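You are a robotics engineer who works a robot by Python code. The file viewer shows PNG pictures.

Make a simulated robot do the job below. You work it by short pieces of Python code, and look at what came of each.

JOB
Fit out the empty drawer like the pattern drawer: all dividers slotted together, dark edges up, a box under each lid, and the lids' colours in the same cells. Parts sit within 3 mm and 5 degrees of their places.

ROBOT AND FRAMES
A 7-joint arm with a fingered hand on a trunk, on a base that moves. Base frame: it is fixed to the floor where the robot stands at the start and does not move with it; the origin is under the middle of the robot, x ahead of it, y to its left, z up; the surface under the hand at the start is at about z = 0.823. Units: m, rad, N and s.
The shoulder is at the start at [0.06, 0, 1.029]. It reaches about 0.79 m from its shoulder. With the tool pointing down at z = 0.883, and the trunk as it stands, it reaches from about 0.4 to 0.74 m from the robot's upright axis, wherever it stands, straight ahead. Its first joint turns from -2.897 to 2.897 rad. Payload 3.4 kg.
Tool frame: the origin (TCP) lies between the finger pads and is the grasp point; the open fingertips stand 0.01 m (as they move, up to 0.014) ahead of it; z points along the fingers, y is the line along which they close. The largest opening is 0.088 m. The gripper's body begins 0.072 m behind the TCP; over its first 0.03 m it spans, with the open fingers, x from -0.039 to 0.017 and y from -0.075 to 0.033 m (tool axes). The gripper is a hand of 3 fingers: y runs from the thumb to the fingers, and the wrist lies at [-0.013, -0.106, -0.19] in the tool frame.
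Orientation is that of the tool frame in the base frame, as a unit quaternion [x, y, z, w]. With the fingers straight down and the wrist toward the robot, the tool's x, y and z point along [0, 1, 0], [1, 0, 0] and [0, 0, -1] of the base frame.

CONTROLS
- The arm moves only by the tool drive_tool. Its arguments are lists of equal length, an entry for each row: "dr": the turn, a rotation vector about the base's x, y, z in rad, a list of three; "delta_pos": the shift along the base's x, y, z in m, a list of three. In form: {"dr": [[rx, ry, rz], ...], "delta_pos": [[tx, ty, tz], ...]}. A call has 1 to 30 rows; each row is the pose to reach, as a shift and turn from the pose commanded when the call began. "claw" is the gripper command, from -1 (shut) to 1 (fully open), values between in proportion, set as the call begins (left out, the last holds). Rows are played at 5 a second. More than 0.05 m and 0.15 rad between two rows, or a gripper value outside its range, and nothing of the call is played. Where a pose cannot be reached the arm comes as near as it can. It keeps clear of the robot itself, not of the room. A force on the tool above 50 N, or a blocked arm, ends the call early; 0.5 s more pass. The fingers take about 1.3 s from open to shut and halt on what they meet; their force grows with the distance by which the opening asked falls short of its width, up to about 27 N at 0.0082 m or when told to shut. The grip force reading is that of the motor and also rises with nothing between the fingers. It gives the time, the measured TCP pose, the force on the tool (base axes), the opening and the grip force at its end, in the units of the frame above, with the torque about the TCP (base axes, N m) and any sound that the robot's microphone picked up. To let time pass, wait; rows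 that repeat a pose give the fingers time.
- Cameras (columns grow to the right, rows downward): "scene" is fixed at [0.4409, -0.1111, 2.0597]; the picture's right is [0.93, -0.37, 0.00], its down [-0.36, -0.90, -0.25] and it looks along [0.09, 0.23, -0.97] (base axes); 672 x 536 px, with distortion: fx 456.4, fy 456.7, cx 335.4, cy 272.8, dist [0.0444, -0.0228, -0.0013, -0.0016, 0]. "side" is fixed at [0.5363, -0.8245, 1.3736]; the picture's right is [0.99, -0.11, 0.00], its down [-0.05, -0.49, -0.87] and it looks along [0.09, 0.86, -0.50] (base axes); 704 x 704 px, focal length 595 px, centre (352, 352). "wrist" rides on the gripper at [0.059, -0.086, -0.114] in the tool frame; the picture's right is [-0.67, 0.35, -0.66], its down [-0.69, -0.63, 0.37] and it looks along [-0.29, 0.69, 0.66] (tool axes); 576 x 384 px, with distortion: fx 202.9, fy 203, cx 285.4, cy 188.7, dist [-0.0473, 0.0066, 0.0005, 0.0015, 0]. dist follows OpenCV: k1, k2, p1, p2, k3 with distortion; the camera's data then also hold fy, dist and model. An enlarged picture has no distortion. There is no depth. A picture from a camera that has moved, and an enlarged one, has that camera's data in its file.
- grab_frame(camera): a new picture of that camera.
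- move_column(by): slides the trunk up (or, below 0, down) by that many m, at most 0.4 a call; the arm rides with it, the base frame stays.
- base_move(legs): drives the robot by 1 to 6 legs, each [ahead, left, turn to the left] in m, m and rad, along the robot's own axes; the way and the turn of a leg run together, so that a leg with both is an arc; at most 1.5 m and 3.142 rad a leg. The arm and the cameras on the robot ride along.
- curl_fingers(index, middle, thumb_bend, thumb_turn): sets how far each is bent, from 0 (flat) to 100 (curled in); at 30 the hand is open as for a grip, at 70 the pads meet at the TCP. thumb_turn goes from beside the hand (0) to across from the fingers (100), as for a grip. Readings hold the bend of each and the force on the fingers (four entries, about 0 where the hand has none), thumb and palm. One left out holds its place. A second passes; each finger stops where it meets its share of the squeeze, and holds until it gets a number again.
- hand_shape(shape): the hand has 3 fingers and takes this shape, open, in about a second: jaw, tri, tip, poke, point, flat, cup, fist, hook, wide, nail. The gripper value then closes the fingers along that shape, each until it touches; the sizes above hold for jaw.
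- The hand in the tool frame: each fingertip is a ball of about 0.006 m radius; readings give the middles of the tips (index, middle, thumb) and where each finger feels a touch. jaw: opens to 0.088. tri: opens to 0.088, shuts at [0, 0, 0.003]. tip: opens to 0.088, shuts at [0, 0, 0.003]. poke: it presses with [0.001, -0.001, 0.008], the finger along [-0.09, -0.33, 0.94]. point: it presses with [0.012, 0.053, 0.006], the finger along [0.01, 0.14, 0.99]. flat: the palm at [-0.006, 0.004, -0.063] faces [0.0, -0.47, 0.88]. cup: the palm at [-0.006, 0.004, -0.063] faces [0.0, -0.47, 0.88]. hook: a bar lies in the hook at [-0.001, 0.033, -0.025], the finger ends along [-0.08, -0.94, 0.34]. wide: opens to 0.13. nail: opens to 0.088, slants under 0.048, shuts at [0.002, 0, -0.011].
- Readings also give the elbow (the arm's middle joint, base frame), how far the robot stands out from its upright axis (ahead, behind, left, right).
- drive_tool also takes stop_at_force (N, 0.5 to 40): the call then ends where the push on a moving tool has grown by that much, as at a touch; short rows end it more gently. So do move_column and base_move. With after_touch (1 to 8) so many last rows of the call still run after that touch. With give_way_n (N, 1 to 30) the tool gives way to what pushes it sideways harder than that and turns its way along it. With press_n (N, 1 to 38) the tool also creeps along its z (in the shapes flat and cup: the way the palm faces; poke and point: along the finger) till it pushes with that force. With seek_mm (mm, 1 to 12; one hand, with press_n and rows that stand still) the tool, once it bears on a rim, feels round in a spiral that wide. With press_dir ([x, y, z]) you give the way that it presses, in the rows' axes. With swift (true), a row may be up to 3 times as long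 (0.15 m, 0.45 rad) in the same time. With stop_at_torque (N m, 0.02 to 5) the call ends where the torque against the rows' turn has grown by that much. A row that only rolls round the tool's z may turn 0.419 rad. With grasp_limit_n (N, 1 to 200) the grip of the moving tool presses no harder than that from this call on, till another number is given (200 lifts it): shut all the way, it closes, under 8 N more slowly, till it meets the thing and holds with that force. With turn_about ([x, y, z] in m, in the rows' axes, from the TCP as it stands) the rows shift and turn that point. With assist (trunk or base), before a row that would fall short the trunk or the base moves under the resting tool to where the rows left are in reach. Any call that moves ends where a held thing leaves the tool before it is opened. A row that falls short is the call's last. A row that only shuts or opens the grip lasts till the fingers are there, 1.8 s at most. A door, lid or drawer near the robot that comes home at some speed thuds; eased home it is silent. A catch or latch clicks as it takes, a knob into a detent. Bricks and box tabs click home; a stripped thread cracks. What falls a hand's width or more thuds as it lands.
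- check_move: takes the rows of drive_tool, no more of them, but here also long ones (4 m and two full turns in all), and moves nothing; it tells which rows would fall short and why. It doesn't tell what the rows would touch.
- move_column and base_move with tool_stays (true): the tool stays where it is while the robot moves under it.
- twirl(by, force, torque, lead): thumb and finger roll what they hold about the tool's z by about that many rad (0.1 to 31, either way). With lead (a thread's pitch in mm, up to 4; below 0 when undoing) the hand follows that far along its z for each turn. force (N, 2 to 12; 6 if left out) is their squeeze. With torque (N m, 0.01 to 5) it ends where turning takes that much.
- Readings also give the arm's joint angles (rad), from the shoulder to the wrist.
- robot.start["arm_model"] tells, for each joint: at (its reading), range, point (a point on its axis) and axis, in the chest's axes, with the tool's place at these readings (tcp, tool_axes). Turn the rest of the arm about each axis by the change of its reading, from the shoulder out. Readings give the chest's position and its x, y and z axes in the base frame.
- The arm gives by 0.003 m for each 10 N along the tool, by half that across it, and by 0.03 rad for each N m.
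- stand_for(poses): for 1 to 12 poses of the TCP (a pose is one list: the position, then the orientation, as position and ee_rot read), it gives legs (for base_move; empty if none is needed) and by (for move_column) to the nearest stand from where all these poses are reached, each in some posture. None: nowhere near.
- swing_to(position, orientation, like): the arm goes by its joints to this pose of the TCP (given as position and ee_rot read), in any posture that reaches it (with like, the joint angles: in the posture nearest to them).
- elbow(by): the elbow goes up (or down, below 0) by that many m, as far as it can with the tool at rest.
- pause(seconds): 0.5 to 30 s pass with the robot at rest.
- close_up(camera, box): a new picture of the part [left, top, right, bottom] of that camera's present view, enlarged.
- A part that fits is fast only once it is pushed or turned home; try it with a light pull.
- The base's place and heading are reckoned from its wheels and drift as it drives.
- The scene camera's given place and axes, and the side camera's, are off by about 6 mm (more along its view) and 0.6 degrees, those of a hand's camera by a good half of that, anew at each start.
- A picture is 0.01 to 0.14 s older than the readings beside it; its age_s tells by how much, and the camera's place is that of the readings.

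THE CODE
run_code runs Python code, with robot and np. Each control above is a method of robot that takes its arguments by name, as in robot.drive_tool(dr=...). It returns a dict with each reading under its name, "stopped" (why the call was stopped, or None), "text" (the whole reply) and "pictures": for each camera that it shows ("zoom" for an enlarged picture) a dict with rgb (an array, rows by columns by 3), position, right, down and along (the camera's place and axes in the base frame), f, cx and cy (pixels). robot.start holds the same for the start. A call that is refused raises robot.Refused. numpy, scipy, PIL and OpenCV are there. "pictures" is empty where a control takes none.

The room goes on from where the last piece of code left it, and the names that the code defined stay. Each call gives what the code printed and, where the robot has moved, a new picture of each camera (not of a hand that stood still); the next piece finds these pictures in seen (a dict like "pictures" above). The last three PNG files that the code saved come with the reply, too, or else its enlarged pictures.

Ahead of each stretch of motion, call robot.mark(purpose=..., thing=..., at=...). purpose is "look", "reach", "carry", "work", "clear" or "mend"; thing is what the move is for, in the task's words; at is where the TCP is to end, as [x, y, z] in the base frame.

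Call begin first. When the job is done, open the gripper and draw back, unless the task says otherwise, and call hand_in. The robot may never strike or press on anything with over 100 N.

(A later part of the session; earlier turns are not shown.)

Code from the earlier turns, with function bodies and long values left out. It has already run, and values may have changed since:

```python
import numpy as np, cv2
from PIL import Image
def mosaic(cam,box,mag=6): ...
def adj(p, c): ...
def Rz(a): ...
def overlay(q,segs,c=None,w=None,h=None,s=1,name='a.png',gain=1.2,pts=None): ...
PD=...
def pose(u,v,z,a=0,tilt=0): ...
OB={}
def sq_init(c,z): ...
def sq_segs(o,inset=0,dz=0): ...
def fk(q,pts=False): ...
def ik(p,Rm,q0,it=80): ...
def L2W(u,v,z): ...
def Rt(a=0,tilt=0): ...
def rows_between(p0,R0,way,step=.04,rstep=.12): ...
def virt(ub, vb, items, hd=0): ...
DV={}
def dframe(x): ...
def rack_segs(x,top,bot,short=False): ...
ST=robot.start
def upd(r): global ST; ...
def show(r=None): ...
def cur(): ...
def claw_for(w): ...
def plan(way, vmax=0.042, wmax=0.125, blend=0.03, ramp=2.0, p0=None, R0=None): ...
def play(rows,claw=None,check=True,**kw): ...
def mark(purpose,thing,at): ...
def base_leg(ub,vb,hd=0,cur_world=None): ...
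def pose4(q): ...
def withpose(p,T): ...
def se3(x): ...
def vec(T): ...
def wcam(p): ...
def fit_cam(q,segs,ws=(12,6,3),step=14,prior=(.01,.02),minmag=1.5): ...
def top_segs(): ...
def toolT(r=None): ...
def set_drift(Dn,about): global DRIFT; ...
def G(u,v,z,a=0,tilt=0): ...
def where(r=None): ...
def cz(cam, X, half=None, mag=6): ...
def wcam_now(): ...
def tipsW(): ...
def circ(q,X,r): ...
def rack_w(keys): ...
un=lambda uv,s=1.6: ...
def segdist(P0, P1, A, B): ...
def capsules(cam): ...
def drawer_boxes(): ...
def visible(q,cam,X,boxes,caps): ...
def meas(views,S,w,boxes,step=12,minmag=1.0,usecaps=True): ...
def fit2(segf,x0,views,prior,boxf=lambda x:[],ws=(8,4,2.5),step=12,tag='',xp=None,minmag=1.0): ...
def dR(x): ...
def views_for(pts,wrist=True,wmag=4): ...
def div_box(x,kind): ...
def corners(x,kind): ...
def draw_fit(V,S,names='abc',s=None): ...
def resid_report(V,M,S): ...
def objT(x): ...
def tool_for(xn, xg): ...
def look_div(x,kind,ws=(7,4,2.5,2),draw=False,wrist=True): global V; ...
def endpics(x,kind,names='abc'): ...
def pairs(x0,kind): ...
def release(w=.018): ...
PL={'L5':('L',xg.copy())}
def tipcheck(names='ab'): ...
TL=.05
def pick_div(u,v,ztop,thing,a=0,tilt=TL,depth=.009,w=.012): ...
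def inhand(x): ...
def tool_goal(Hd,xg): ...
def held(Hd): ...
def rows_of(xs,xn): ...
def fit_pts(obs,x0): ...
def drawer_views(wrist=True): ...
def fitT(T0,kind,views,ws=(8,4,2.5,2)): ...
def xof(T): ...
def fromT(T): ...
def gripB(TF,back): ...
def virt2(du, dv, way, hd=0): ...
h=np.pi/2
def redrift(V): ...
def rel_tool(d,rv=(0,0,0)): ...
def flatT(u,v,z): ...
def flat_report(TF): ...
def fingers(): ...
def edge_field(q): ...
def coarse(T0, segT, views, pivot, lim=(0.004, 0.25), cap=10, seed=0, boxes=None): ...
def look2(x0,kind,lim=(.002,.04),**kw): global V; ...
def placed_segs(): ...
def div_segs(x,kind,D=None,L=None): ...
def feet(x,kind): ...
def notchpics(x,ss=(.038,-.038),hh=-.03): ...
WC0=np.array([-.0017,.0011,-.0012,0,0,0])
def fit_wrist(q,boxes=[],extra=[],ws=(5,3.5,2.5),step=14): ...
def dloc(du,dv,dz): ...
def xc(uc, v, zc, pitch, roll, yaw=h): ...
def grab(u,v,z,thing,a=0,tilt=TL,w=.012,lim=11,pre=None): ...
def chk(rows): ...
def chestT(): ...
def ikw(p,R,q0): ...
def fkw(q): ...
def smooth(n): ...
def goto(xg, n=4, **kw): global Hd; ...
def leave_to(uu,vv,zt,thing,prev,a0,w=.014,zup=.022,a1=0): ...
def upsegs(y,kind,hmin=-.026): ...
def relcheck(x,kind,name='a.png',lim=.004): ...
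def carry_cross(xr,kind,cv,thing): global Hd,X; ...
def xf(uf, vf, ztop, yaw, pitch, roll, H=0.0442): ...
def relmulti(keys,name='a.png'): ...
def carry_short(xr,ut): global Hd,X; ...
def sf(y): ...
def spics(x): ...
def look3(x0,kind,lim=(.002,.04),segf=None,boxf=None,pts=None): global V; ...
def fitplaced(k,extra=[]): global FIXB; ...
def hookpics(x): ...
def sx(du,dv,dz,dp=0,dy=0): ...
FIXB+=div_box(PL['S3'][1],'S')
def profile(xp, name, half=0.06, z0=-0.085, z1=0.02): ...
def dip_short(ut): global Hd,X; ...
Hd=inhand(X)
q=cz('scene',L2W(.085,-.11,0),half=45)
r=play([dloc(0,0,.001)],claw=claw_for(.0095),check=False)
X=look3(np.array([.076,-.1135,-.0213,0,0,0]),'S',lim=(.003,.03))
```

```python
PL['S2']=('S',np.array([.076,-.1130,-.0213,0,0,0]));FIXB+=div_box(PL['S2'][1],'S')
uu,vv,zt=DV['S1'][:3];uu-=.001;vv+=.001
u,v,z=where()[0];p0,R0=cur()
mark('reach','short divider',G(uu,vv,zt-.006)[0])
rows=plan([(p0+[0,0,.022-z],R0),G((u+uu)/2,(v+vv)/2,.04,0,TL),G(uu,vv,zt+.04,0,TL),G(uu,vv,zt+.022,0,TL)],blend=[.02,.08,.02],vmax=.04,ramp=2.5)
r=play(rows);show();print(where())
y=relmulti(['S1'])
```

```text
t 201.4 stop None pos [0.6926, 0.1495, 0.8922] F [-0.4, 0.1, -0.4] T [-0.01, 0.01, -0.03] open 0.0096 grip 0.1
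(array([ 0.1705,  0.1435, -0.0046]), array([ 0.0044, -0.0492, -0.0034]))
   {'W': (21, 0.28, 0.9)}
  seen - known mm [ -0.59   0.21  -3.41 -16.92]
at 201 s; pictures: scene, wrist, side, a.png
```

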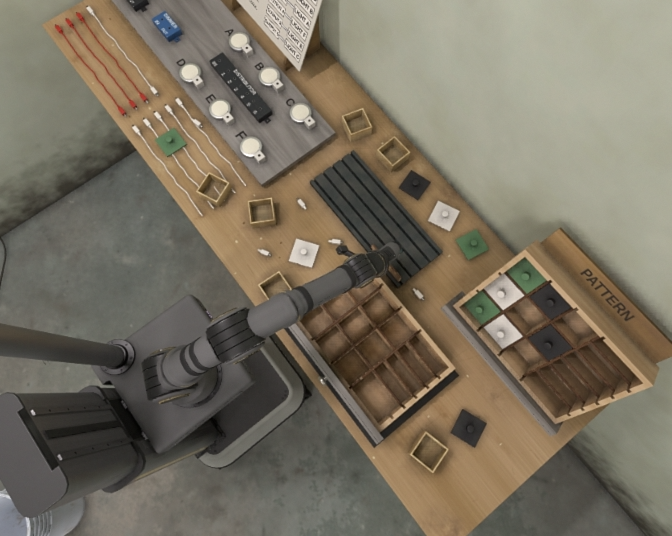

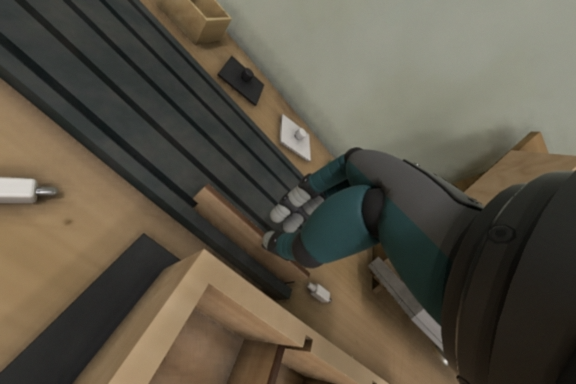

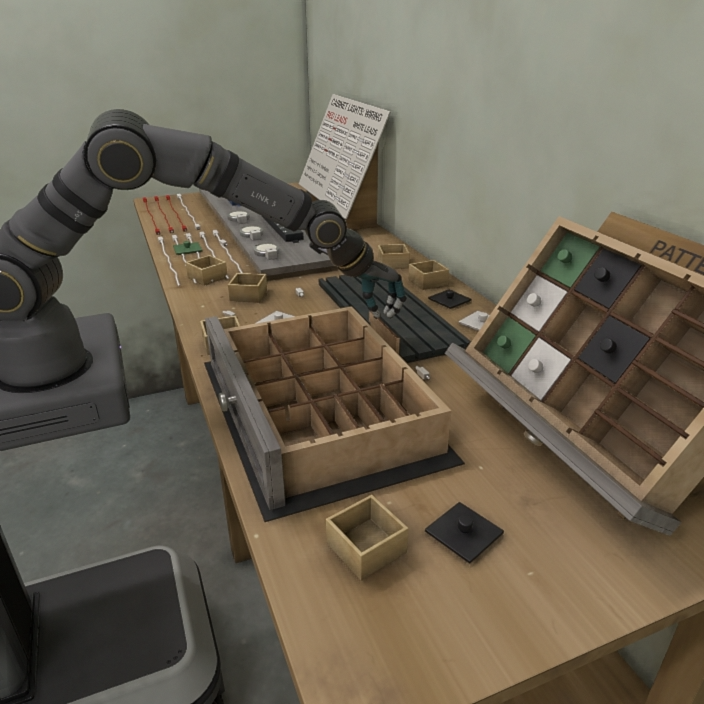

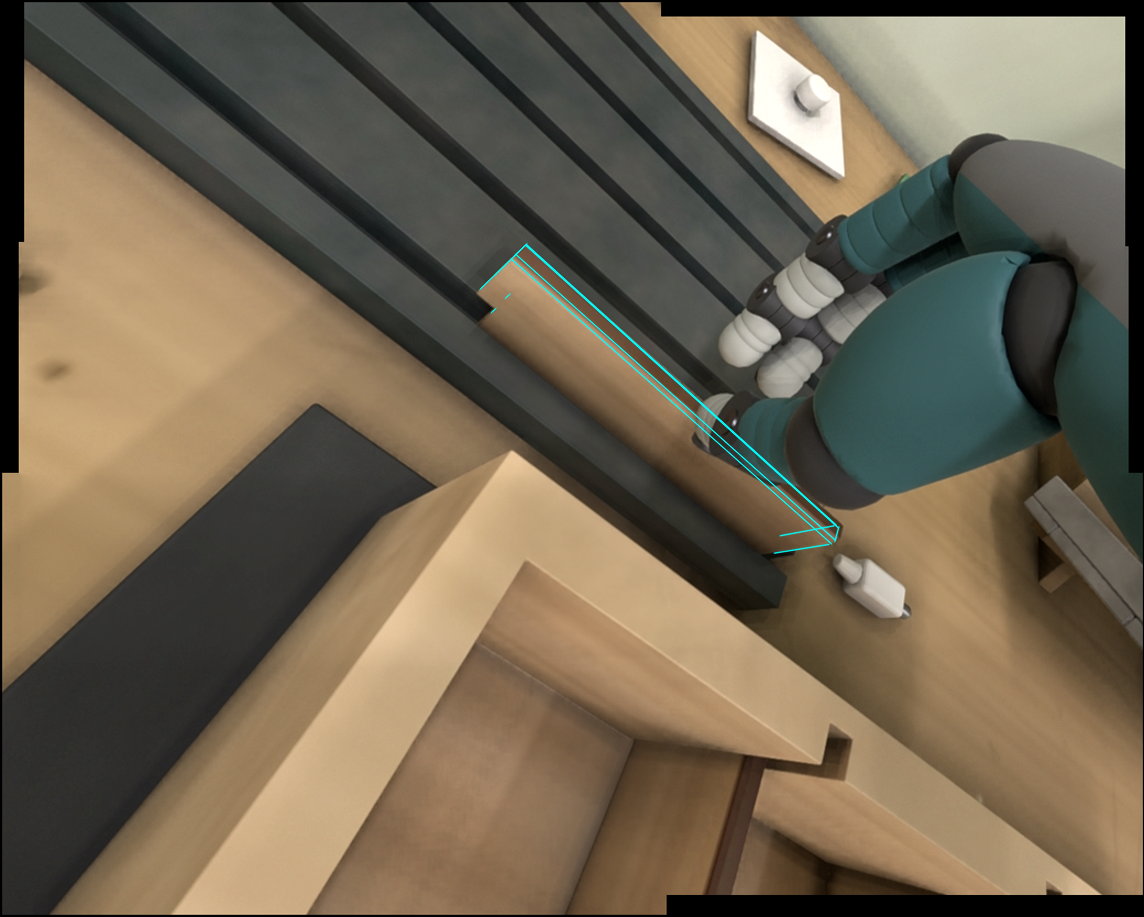

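```python
y=np.r_[DV['S1'][0]-.0011,DV['S1'][1]+.001,-.0276-.0013,0,0,0]
grab(y[0]-.0003,y[1]-.0005,y[2]-.006,'short divider',w=.014)
ut=-.076
carry_short(y,ut)
X=look3(held(Hd),'S',lim=(.004,.15));spics(X)
```

```text
t 202.8 stop None pos [0.6921, 0.1482, 0.8613] F [0.0, -0.2, -0.5] T [0.0, 0.01, -0.02] open 0.014 grip 0.0
(array([ 0.1697,  0.1424, -0.0355]), array([-0.0012, -0.0484, -0.005 ]))
t 204.4 stop None pos [0.6922, 0.1482, 0.8611] F [0.2, 0.1, -0.9] T [0.0, -0.03, -0.03] open 0.0017 grip 11.0
  tips [[0.0061, 0.0056, 0.0042], [-0.0104, 0.0068, 0.0029], [-0.0004, -0.0074, 0.0015]] touch [[0.0056, 0.0027, 0.0041], [-0.0102, 0.0037, 0.0026], [-0.0002, -0.0033, 0.0019]] forces [7.6, 3.5, 0.1, 0.0, 10.4, 0.0] bend [69.0, 69.0, 68.0, 100.0]
16
t 208.2 stop None pos [0.5266, -0.1666, 0.939] F [0.1, 1.0, -0.4] T [0.04, 0.01, 0.02] open 0.0017 grip 10.4
(array([-0.0772, -0.1136,  0.0422]), array([-0.0012, -0.0484, -0.005 ]))
  tips [[0.0061, 0.0056, 0.0042], [-0.0104, 0.0068, 0.0029], [-0.0004, -0.0074, 0.0015]] touch [[0.0057, 0.0021, 0.0045], [-0.0096, 0.0028, 0.0033], [-0.0004, -0.0034, 0.0015]] forces [7.1, 3.4, 0.1, 0.1, 10.6, 0.1] bend [69.0, 69.0, 68.0, 100.0]
  wrist n 286 med 0.33 inl 0.94 corr [ 0.0726 -0.3385  0.0629  0.9896  0.5366  0.4922]
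   {'S': (31, 0.72, 0.74), 'D': (83, 0.31, 0.92), 'W': (124, 0.29, 0.79)}
  pose [ -77.47 -116.06   49.64   17.84    8.49  -12.15] 
  feet [[-78.0, -55.68, 5.35], [-75.86, -175.66, 4.34]] hook [-78.22 -58.88  28.13]
at 208 s; pictures: scene, wrist, side, a.png
```

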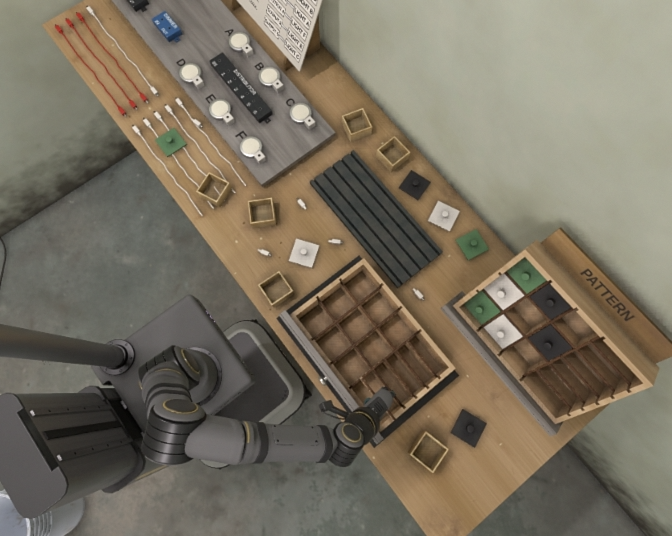

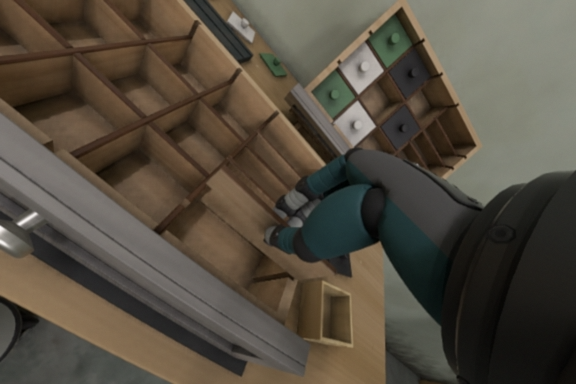

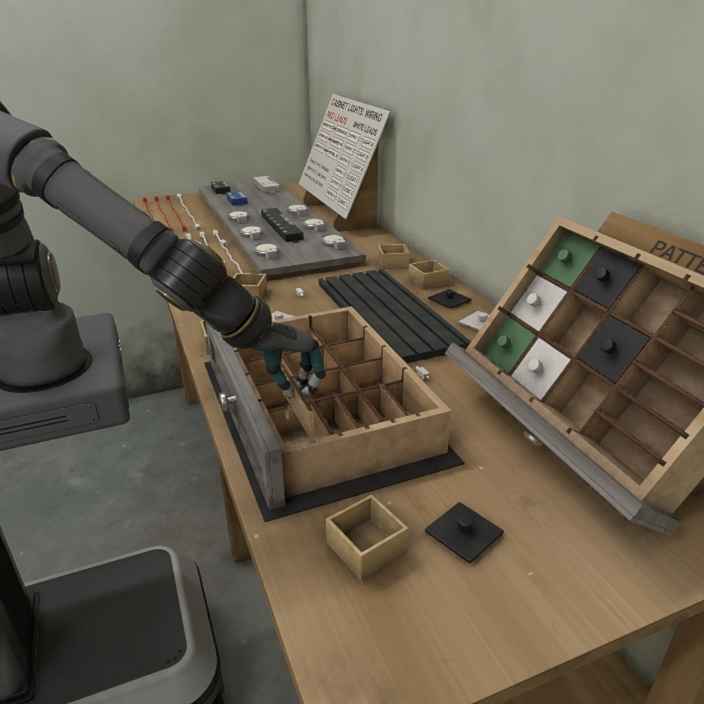

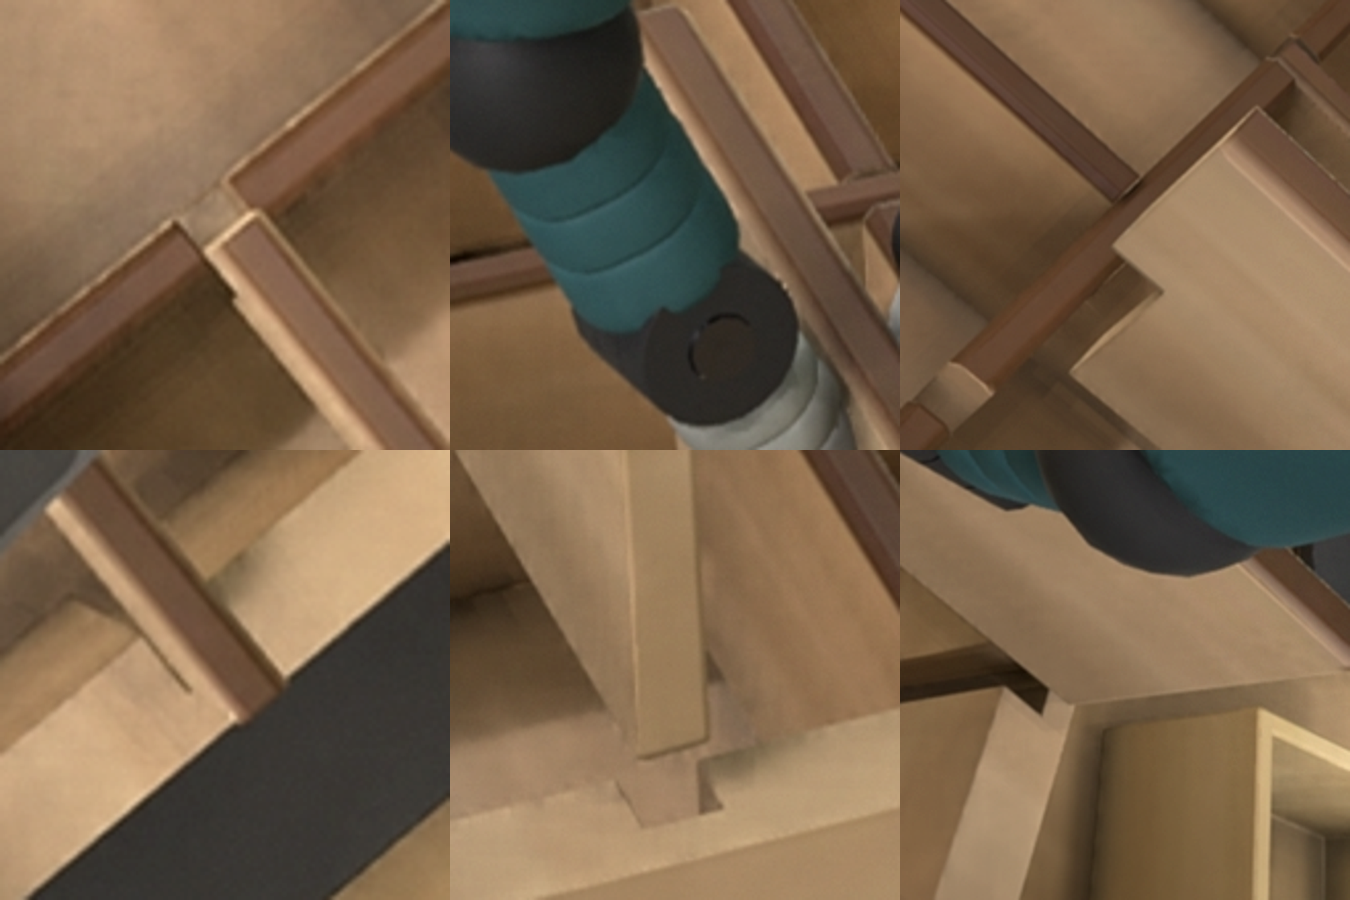

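```python
SV=-.1136
dip_short(ut)
```

```text
t 209.4 stop None pos [0.5264, -0.1651, 0.9307] F [-0.9, 0.5, -0.3] T [-0.01, 0.01, 0.0] open 0.0017 grip 11.3
  tips [[0.0055, 0.0054, 0.0027], [-0.0087, 0.006, 0.0032], [-0.0002, -0.0079, 0.0015]] touch [[0.0052, 0.002, 0.0028], [-0.0089, 0.0019, 0.0036], [0.0001, -0.0047, 0.0023]] forces [7.3, 3.5, 0.1, 0.0, 10.7, 0.0] bend [70.0, 70.0, 69.0, 100.0]
  wrist n 289 med 0.35 inl 0.98 corr [ 0.0843 -0.3262  0.0348  1.0286  0.0977  0.9123]
   {'S': (26, 0.35, 0.69), 'D': (84, 0.14, 0.87), 'W': (123, 0.47, 0.85)}
  pose [ -78.87 -113.05   41.24   24.77   -7.64  -28.12] 
  feet [[-79.09, -53.38, -4.0], [-76.12, -173.34, -3.08]] hook [-79.66 -56.22  18.82]
t 210.9 stop None pos [0.5294, -0.166, 0.8934] F [0.8, 0.0, -0.1] T [0.02, 0.0, -0.01] open 0.0017 grip 11.3
  tips [[0.0055, 0.0054, 0.0027], [-0.0087, 0.006, 0.0032], [-0.0002, -0.0079, 0.0015]] touch [[0.0045, 0.0025, 0.0034], [-0.0087, 0.0023, 0.0041], [-0.0002, -0.0038, 0.0015]] forces [7.4, 3.5, 0.0, 0.0, 10.9, 0.0] bend [70.0, 70.0, 69.0, 100.0]
  wrist n 280 med 0.31 inl 0.93 corr [ 0.1323 -0.1719  0.153   0.3664  0.8983  0.7892]
   {'S': (27, 0.39, 0.63), 'D': (32, 0.13, 0.97), 'W': (95, 0.21, 0.99)}
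  pose [ -75.17 -115.07    3.66  -11.35    9.09   -8.92] 
  feet [[-74.09, -54.67, -40.59], [-75.45, -174.66, -41.69]] hook [-74.33 -57.88 -17.82]
at 211 s; pictures: scene, wrist, side, a.png
```

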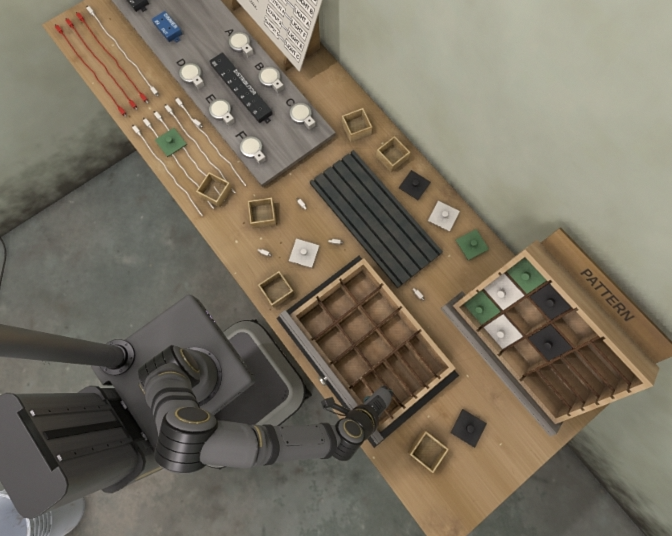

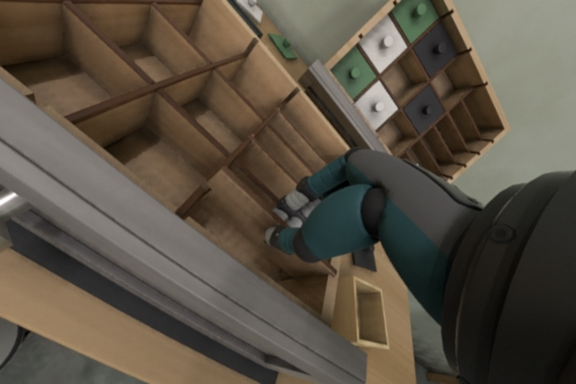

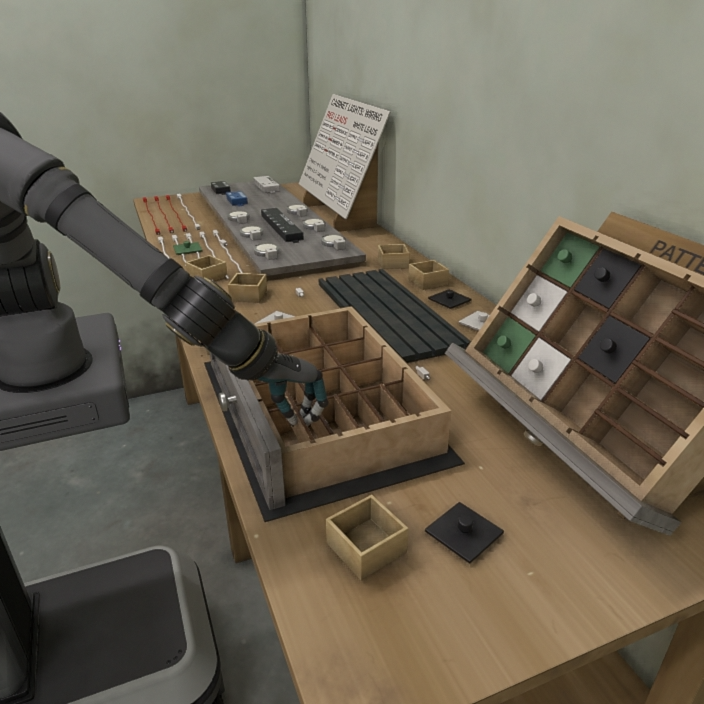

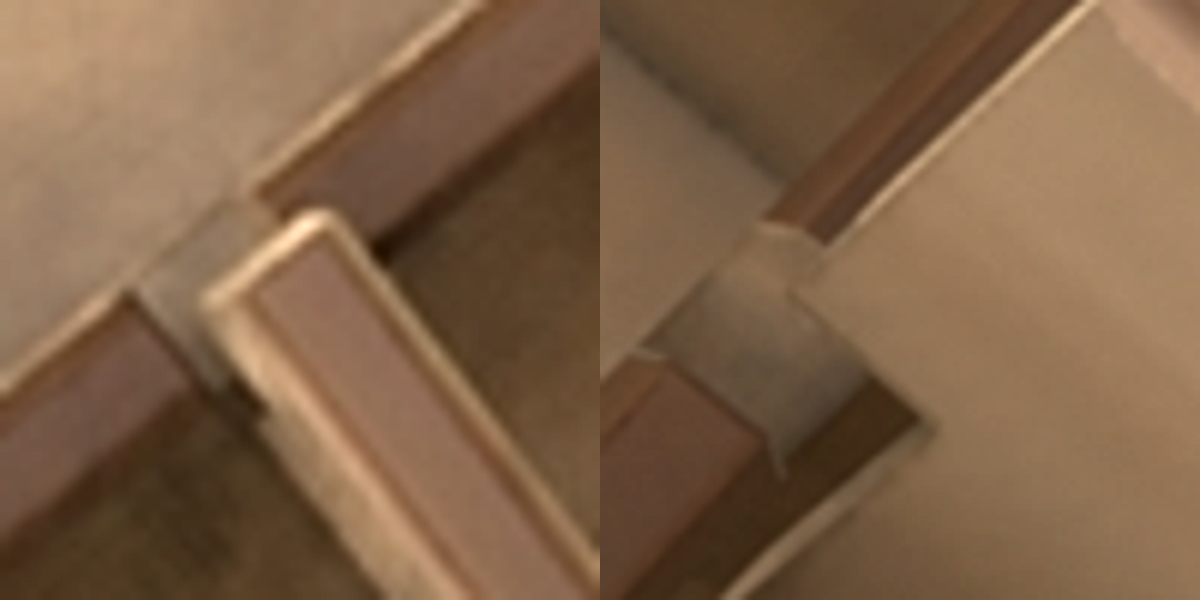

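```python
Hd=inhand(X)
r=play([dloc(-.0003,.0008,-.0018),dloc(-.0005,.001,-.003),dloc(-.0008,.001,-.0037),dloc(-.0011,.001,-.0044),dloc(-.0013,.001,-.0052),dloc(-.0014,.001,-.0062)],stop_at_force=4);show();fingers()
X=look3(held(Hd),'S',lim=(.003,.07));hookpics(X)
```

```text
t 212.5 stop None pos [0.5274, -0.1644, 0.8875] F [0.8, 0.4, -0.2] T [-0.02, -0.03, -0.04] open 0.0017 grip 10.8
  tips [[0.0054, 0.006, 0.0045], [-0.0102, 0.0072, 0.0025], [0.001, -0.0075, 0.002]] touch [[0.0056, 0.0016, 0.0028], [-0.0093, 0.0028, 0.0033], [0.0002, -0.0032, 0.002]] forces [7.2, 4.5, 0.0, 0.1, 10.5, 0.0] bend [70.0, 69.0, 69.0, 100.0]
  wrist n 263 med 0.32 inl 0.93 corr [ 0.06   -0.3207  0.146   0.7704  0.6565  0.5774]
   {'S': (34, 0.71, 0.91), 'D': (27, 0.15, 0.93), 'W': (89, 0.33, 0.9)}
  pose [ -75.9  -113.6    -2.59   -2.99    9.1     5.71] 
  feet [[-75.97, -53.19, -46.84], [-76.33, -173.19, -47.94]] hook [-75.85 -56.4  -24.07]
at 212 s; pictures: scene, wrist, side, a.png
```

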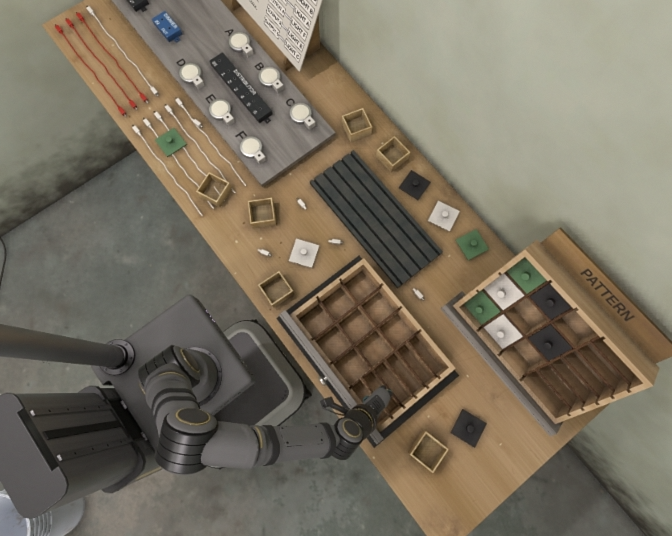

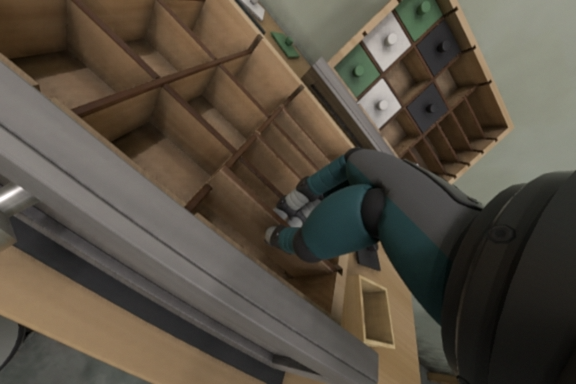

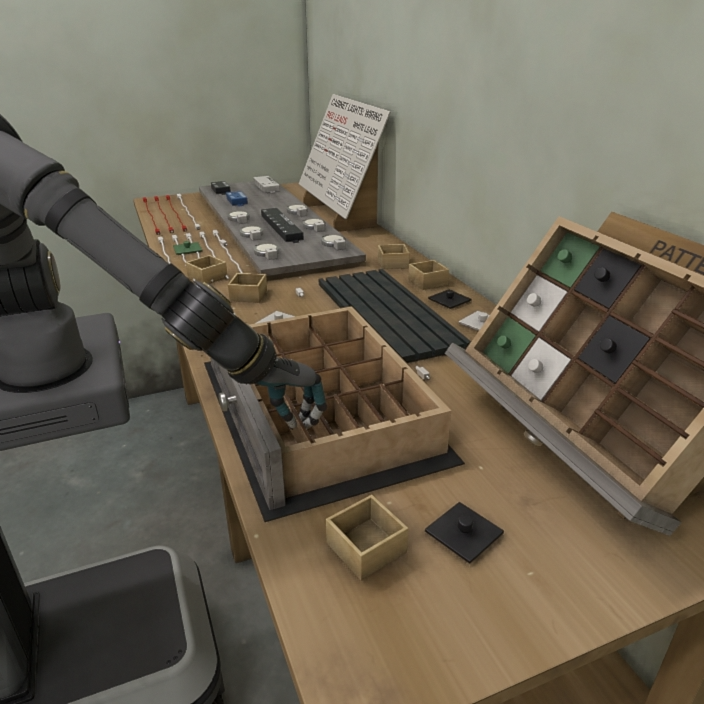

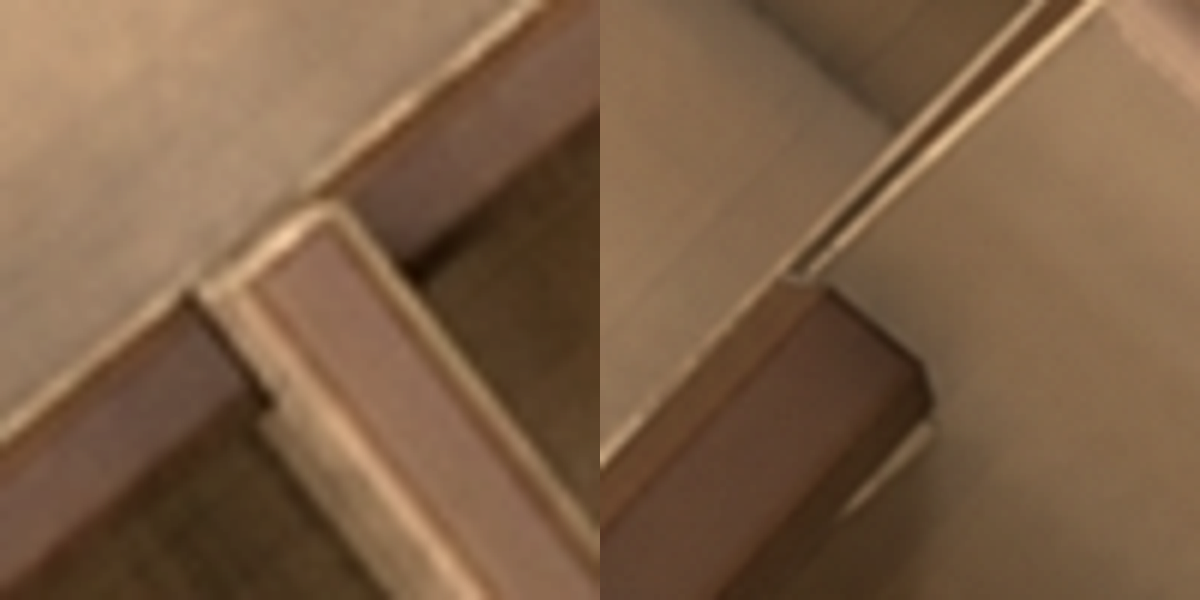

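```python
r=play([dloc(.0001,0,-.003),dloc(.0001,0,-.008),dloc(.0001,0,-.013),dloc(.0001,0,-.016)],stop_at_force=3);show();fingers();print(where())
mark('clear','short divider',cur()[0]+[0,0,.05])
r=play([dloc(0,0,.001)],claw=claw_for(.0095),check=False);show();fingers()
X=look3(np.array([-.076,-.1135,-.0213,0,0,0]),'S',lim=(.002,.02));spics(X)
```

```text
t 213.7 stop None pos [0.5264, -0.1649, 0.8725] F [-0.1, 0.3, -0.7] T [-0.03, 0.01, 0.04] open 0.0017 grip 10.9
  tips [[0.0054, 0.006, 0.0045], [-0.0102, 0.0072, 0.0025], [0.001, -0.0075, 0.002]] touch [[0.0046, 0.0018, 0.0035], [-0.011, 0.0023, 0.0034], [-0.0001, -0.0035, 0.0023]] forces [6.9, 4.2, 0.0, 0.0, 10.9, 0.0] bend [70.0, 69.0, 69.0, 100.0]
(array([-0.0769, -0.1119, -0.0243]), array([ 0.0092, -0.0356, -0.0293]))
t 214.5 stop None pos [0.5263, -0.1649, 0.8726] F [0.1, -0.3, -0.4] T [0.01, 0.05, 0.02] open 0.006 grip 0.0
  tips [[0.0048, 0.0089, 0.0037], [-0.0102, 0.0104, 0.0035], [-0.0005, -0.01, 0.0031]] touch None forces [0.1, 0.0, 0.0, 0.0, 0.0, 0.0] bend [67.0, 66.0, 66.0, 100.0]
  wrist n 147 med 0.08 inl 0.97 corr [ -0.0727   3.3739   5.9058  -9.429   18.3059 -10.5358]
   {'S': (33, 0.38, 0.64), 'D': (13, 0.43, 0.69), 'W': (29, 0.17, 1.0)}
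  pose [ -75.82 -112.26  -23.58    0.61    1.22  -34.95] 
  feet [[-74.29, -52.21, -68.28], [-74.22, -172.21, -68.43]] hook [-75.09 -55.24 -45.5 ]
at 215 s; pictures: scene, wrist, side, a.png
```

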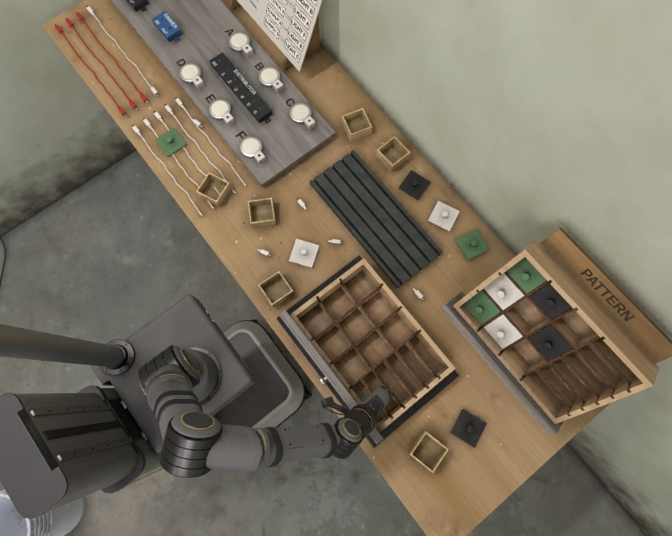

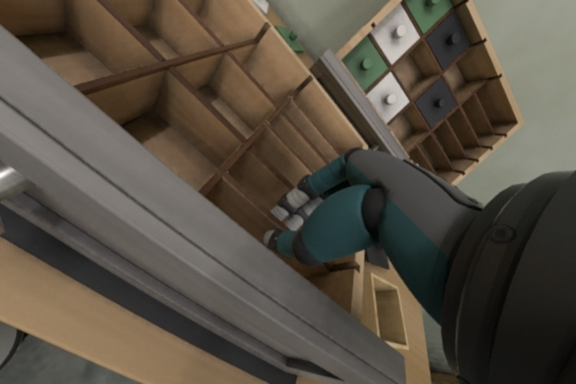

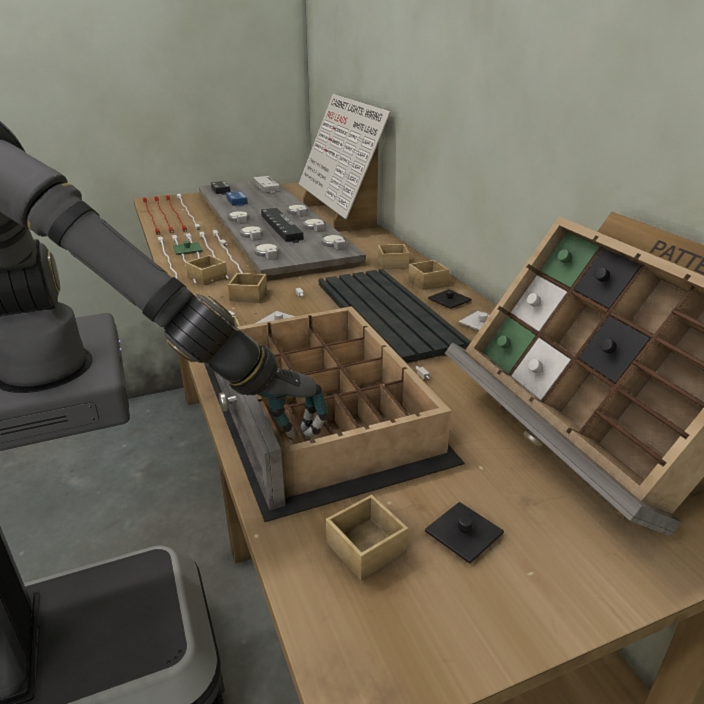

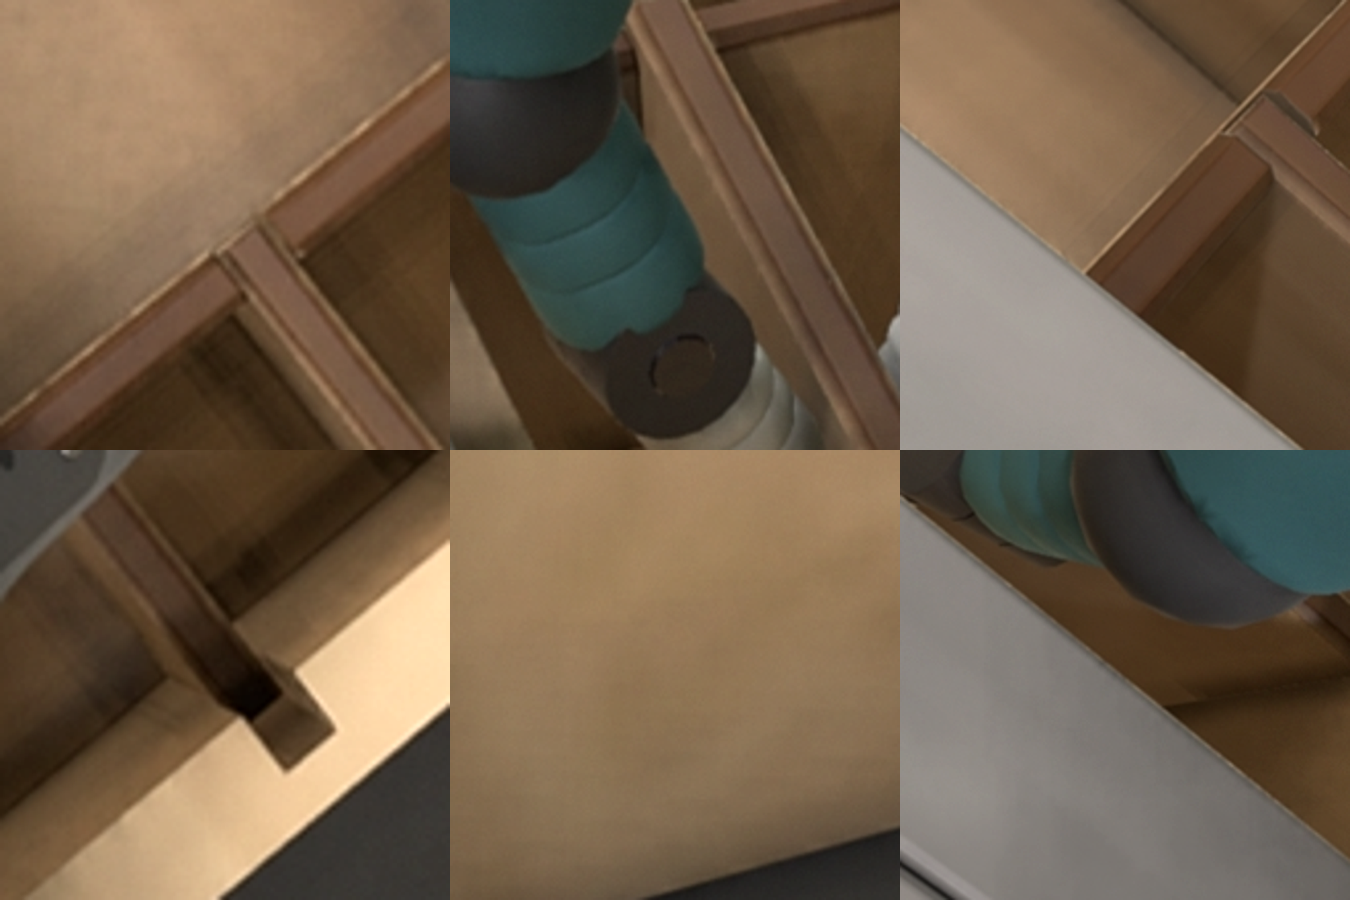

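```python
PL['S1']=('S',np.array([-.076,-.1133,-.0213,0,0,0]));FIXB+=div_box(PL['S1'][1],'S')
BD=dict(S=.068,W=.0036,H=.0385)
def box_segs(x,D=None):
    D=D or BD;a=D['S']/2;b=a-D['W'];H=D['H'];R=Rz(PD['yaw'])@dR(x);o=L2W(*x[:3]);S=[]
    for k in range(4):
        Q=R@Rz(k*np.pi/2);F=lambda p,Q=Q:o+Q@np.array(p,float)
        def add(A,B,cond,name,Q=Q,F=F):
            m=(np.array(A)+B)/2;S.append((F(A),F(B),lambda C:cond((Q.T@(C-o)-m)/np.linalg.norm(Q.T@(C-o)-m)),name))
        e=.002
        add((a,-a+e,0),(a,a-e,0),lambda d:True,'out');add((b,-b+e,0),(b,b-e,0),lambda d:d[2]>.1,'in')
        add((a,-a+e,-H),(a,a-e,-H),lambda d:d[0]>.1,'bot')
        add((a,a,-e),(a,a,-H+e),lambda d:(d[0]>.05 or d[1]>.05) and d[2]<.97,'vert')
    return S
def box_box(x,shrink=.0006):
    a=BD['S']/2;W=BD['W'];H=BD['H'];R=dR(x);c=np.array(x[:3]);out=[]
    for k in range(4):
        Q=R@Rz(k*np.pi/2);out.append((c+Q@[a-W/2,0,-H/2],Q,np.array([W/2,a,H/2])-shrink))
    return out
def box_pts(x,H=None):
    F=dframe(x);a=.034;return np.array([F(i*a,j*a,hh) for i in(1,-1) for j in(1,-1) for hh in(0,-(H or BD['H']))])
x=np.r_[OB['b6'][:4],0,0];print(OB['b6'])
V=views_for(box_pts(x),wrist=False)
f=lambda y:box_segs(np.r_[y[:4],0,0],dict(S=y[4],W=y[5],H=y[6]))
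y=fit2(f,np.r_[x[:4],.068,.0036,.0385],V,np.array([.003]*3+[.03,.002,.002,.002]),boxf=lambda y:box_box(np.r_[y[:4],0,0],.0012),ws=(5,3,2),step=8);print(np.round(y*1000,2));draw_fit(V,fit2.S)
```

```text
[np.float64(-0.05355435701716204), np.float64(-0.2932225543446384), np.float64(-0.03758294757330947), np.float64(0.24567752396250309), np.float64(0.06837832006421726)]
   {'S': (156, 0.12, 0.99), 'D': (363, 0.19, 0.95)}
[ -53.37 -294.25  -37.5   245.55   68.28    3.79   38.44]
at 215 s; pictures: a.png, b.png
```

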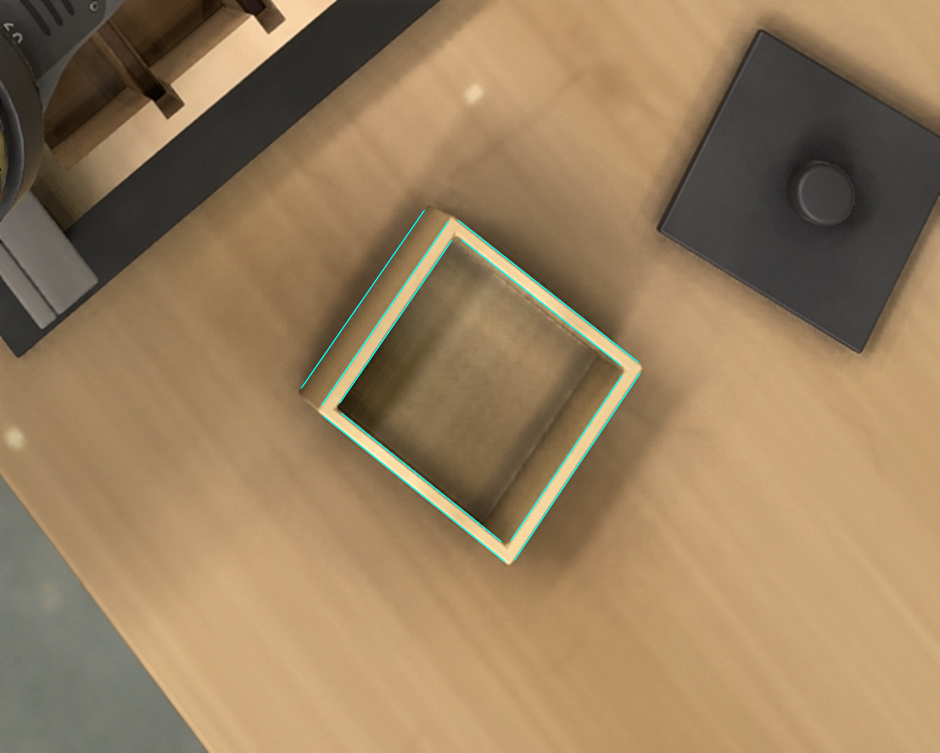

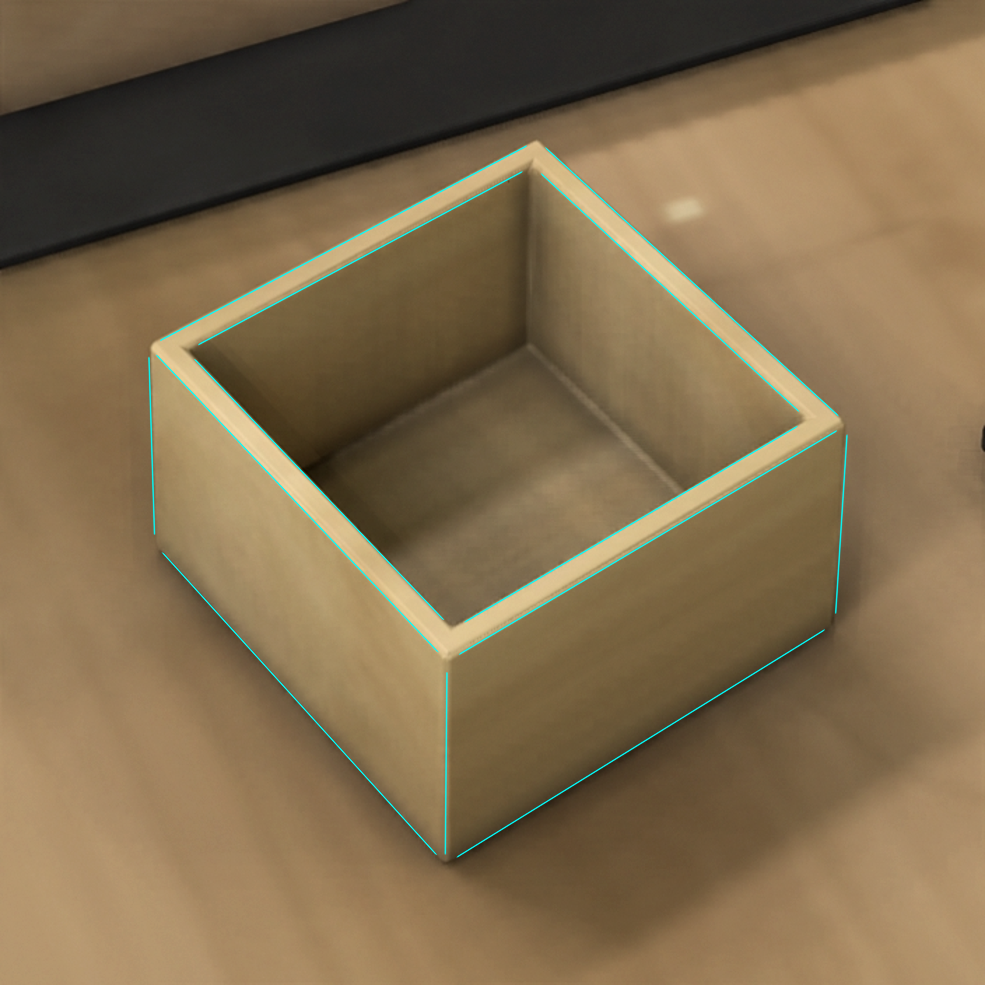

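```python
BD=dict(S=.0682,W=.0037,H=.0384);xb=np.r_[y[:4],0,0]
u,v,z=where()[0];p0,R0=cur()
mark('clear','short divider',p0+[0,0,.055])
a=xb[3]-h;TB=.015
way=[(p0+[0,0,.03-z],R0),G(-.06,-.21,.055,a/2,TB),G(xb[0],xb[1],.02,a,TB),G(xb[0],xb[1],xb[2]+.025,a,TB)]
rows=plan(way,blend=[.02,.06,.02],vmax=.04,wmax=.135,ramp=2.5);print(len(rows),chk(rows))
r=play(plan([(p0+[0,0,.025-z],R0)],vmax=.025,ramp=1));show()
mark('reach','box',G(xb[0],xb[1],xb[2]-.0025)[0])
rows=plan([G(-.068,-.19,.05,a/2,TB)]+way[2:],blend=[.06,.02],vmax=.04,wmax=.135,ramp=2)
r=play(rows,claw=claw_for(.086));show();fingers();print(where(),ST['joint angles'])
def relbox(x,name='a.png',lim=.004):
    q=wcam(mosaic('wrist',[120,110,400,384],mag=3.5));q=adj(q,WC0)
    full=lambda y:np.r_[y[:4],x[4:]]
    T1=coarse(objT(x),lambda T:box_segs(xof(T)),{'W':q},L2W(*x[:3]),lim=(lim,.004),cap=6,boxes=box_box(x,.0015))
    y=full(fit2(lambda y:box_segs(full(y)),xof(T1)[:4],{'W':q},np.array([.003,.003,.002,.02]),boxf=lambda y:box_box(full(y),.0012),ws=(4,2.5,2),xp=x[:4],step=8))
    overlay(q,[(s[0],s[1]) for s in box_segs(y) if s[2](q['position'])],s=1.1,name=name,gain=1.3)
    print('  seen - known mm',np.round((y-x)*1000,2));return y
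y=relbox(xb)
```

```text
14 every row is in reach

t 215.7 stop None pos [0.5277, -0.163, 0.921] F [-0.4, -0.4, 0.6] T [-0.01, -0.04, -0.01] open 0.0079 grip 0.1
t 218.8 stop None pos [0.5997, -0.3341, 0.8846] F [0.2, -0.2, -0.5] T [-0.04, -0.01, 0.01] open 0.0829 grip 0.0
  tips [[0.0049, 0.0494, 0.0028], [-0.0084, 0.0483, 0.0048], [0.0, -0.0487, 0.002]] touch None forces [0.0, 0.1, 0.0, 0.0, 0.0, 0.0] bend [31.0, 31.0, 33.0, 98.0]
(array([-0.0538, -0.2949, -0.0122]), array([-0.0082, -0.0142, -1.3218])) [0.702, 0.867, -0.349, 1.178, -0.033, 0.522, 0.496]
   {'W': (198, 0.29, 0.92)}
  seen - known mm [ 0.37  1.75 -0.1   0.17  0.    0.  ]
at 219 s; pictures: scene, wrist, side, a.png
```

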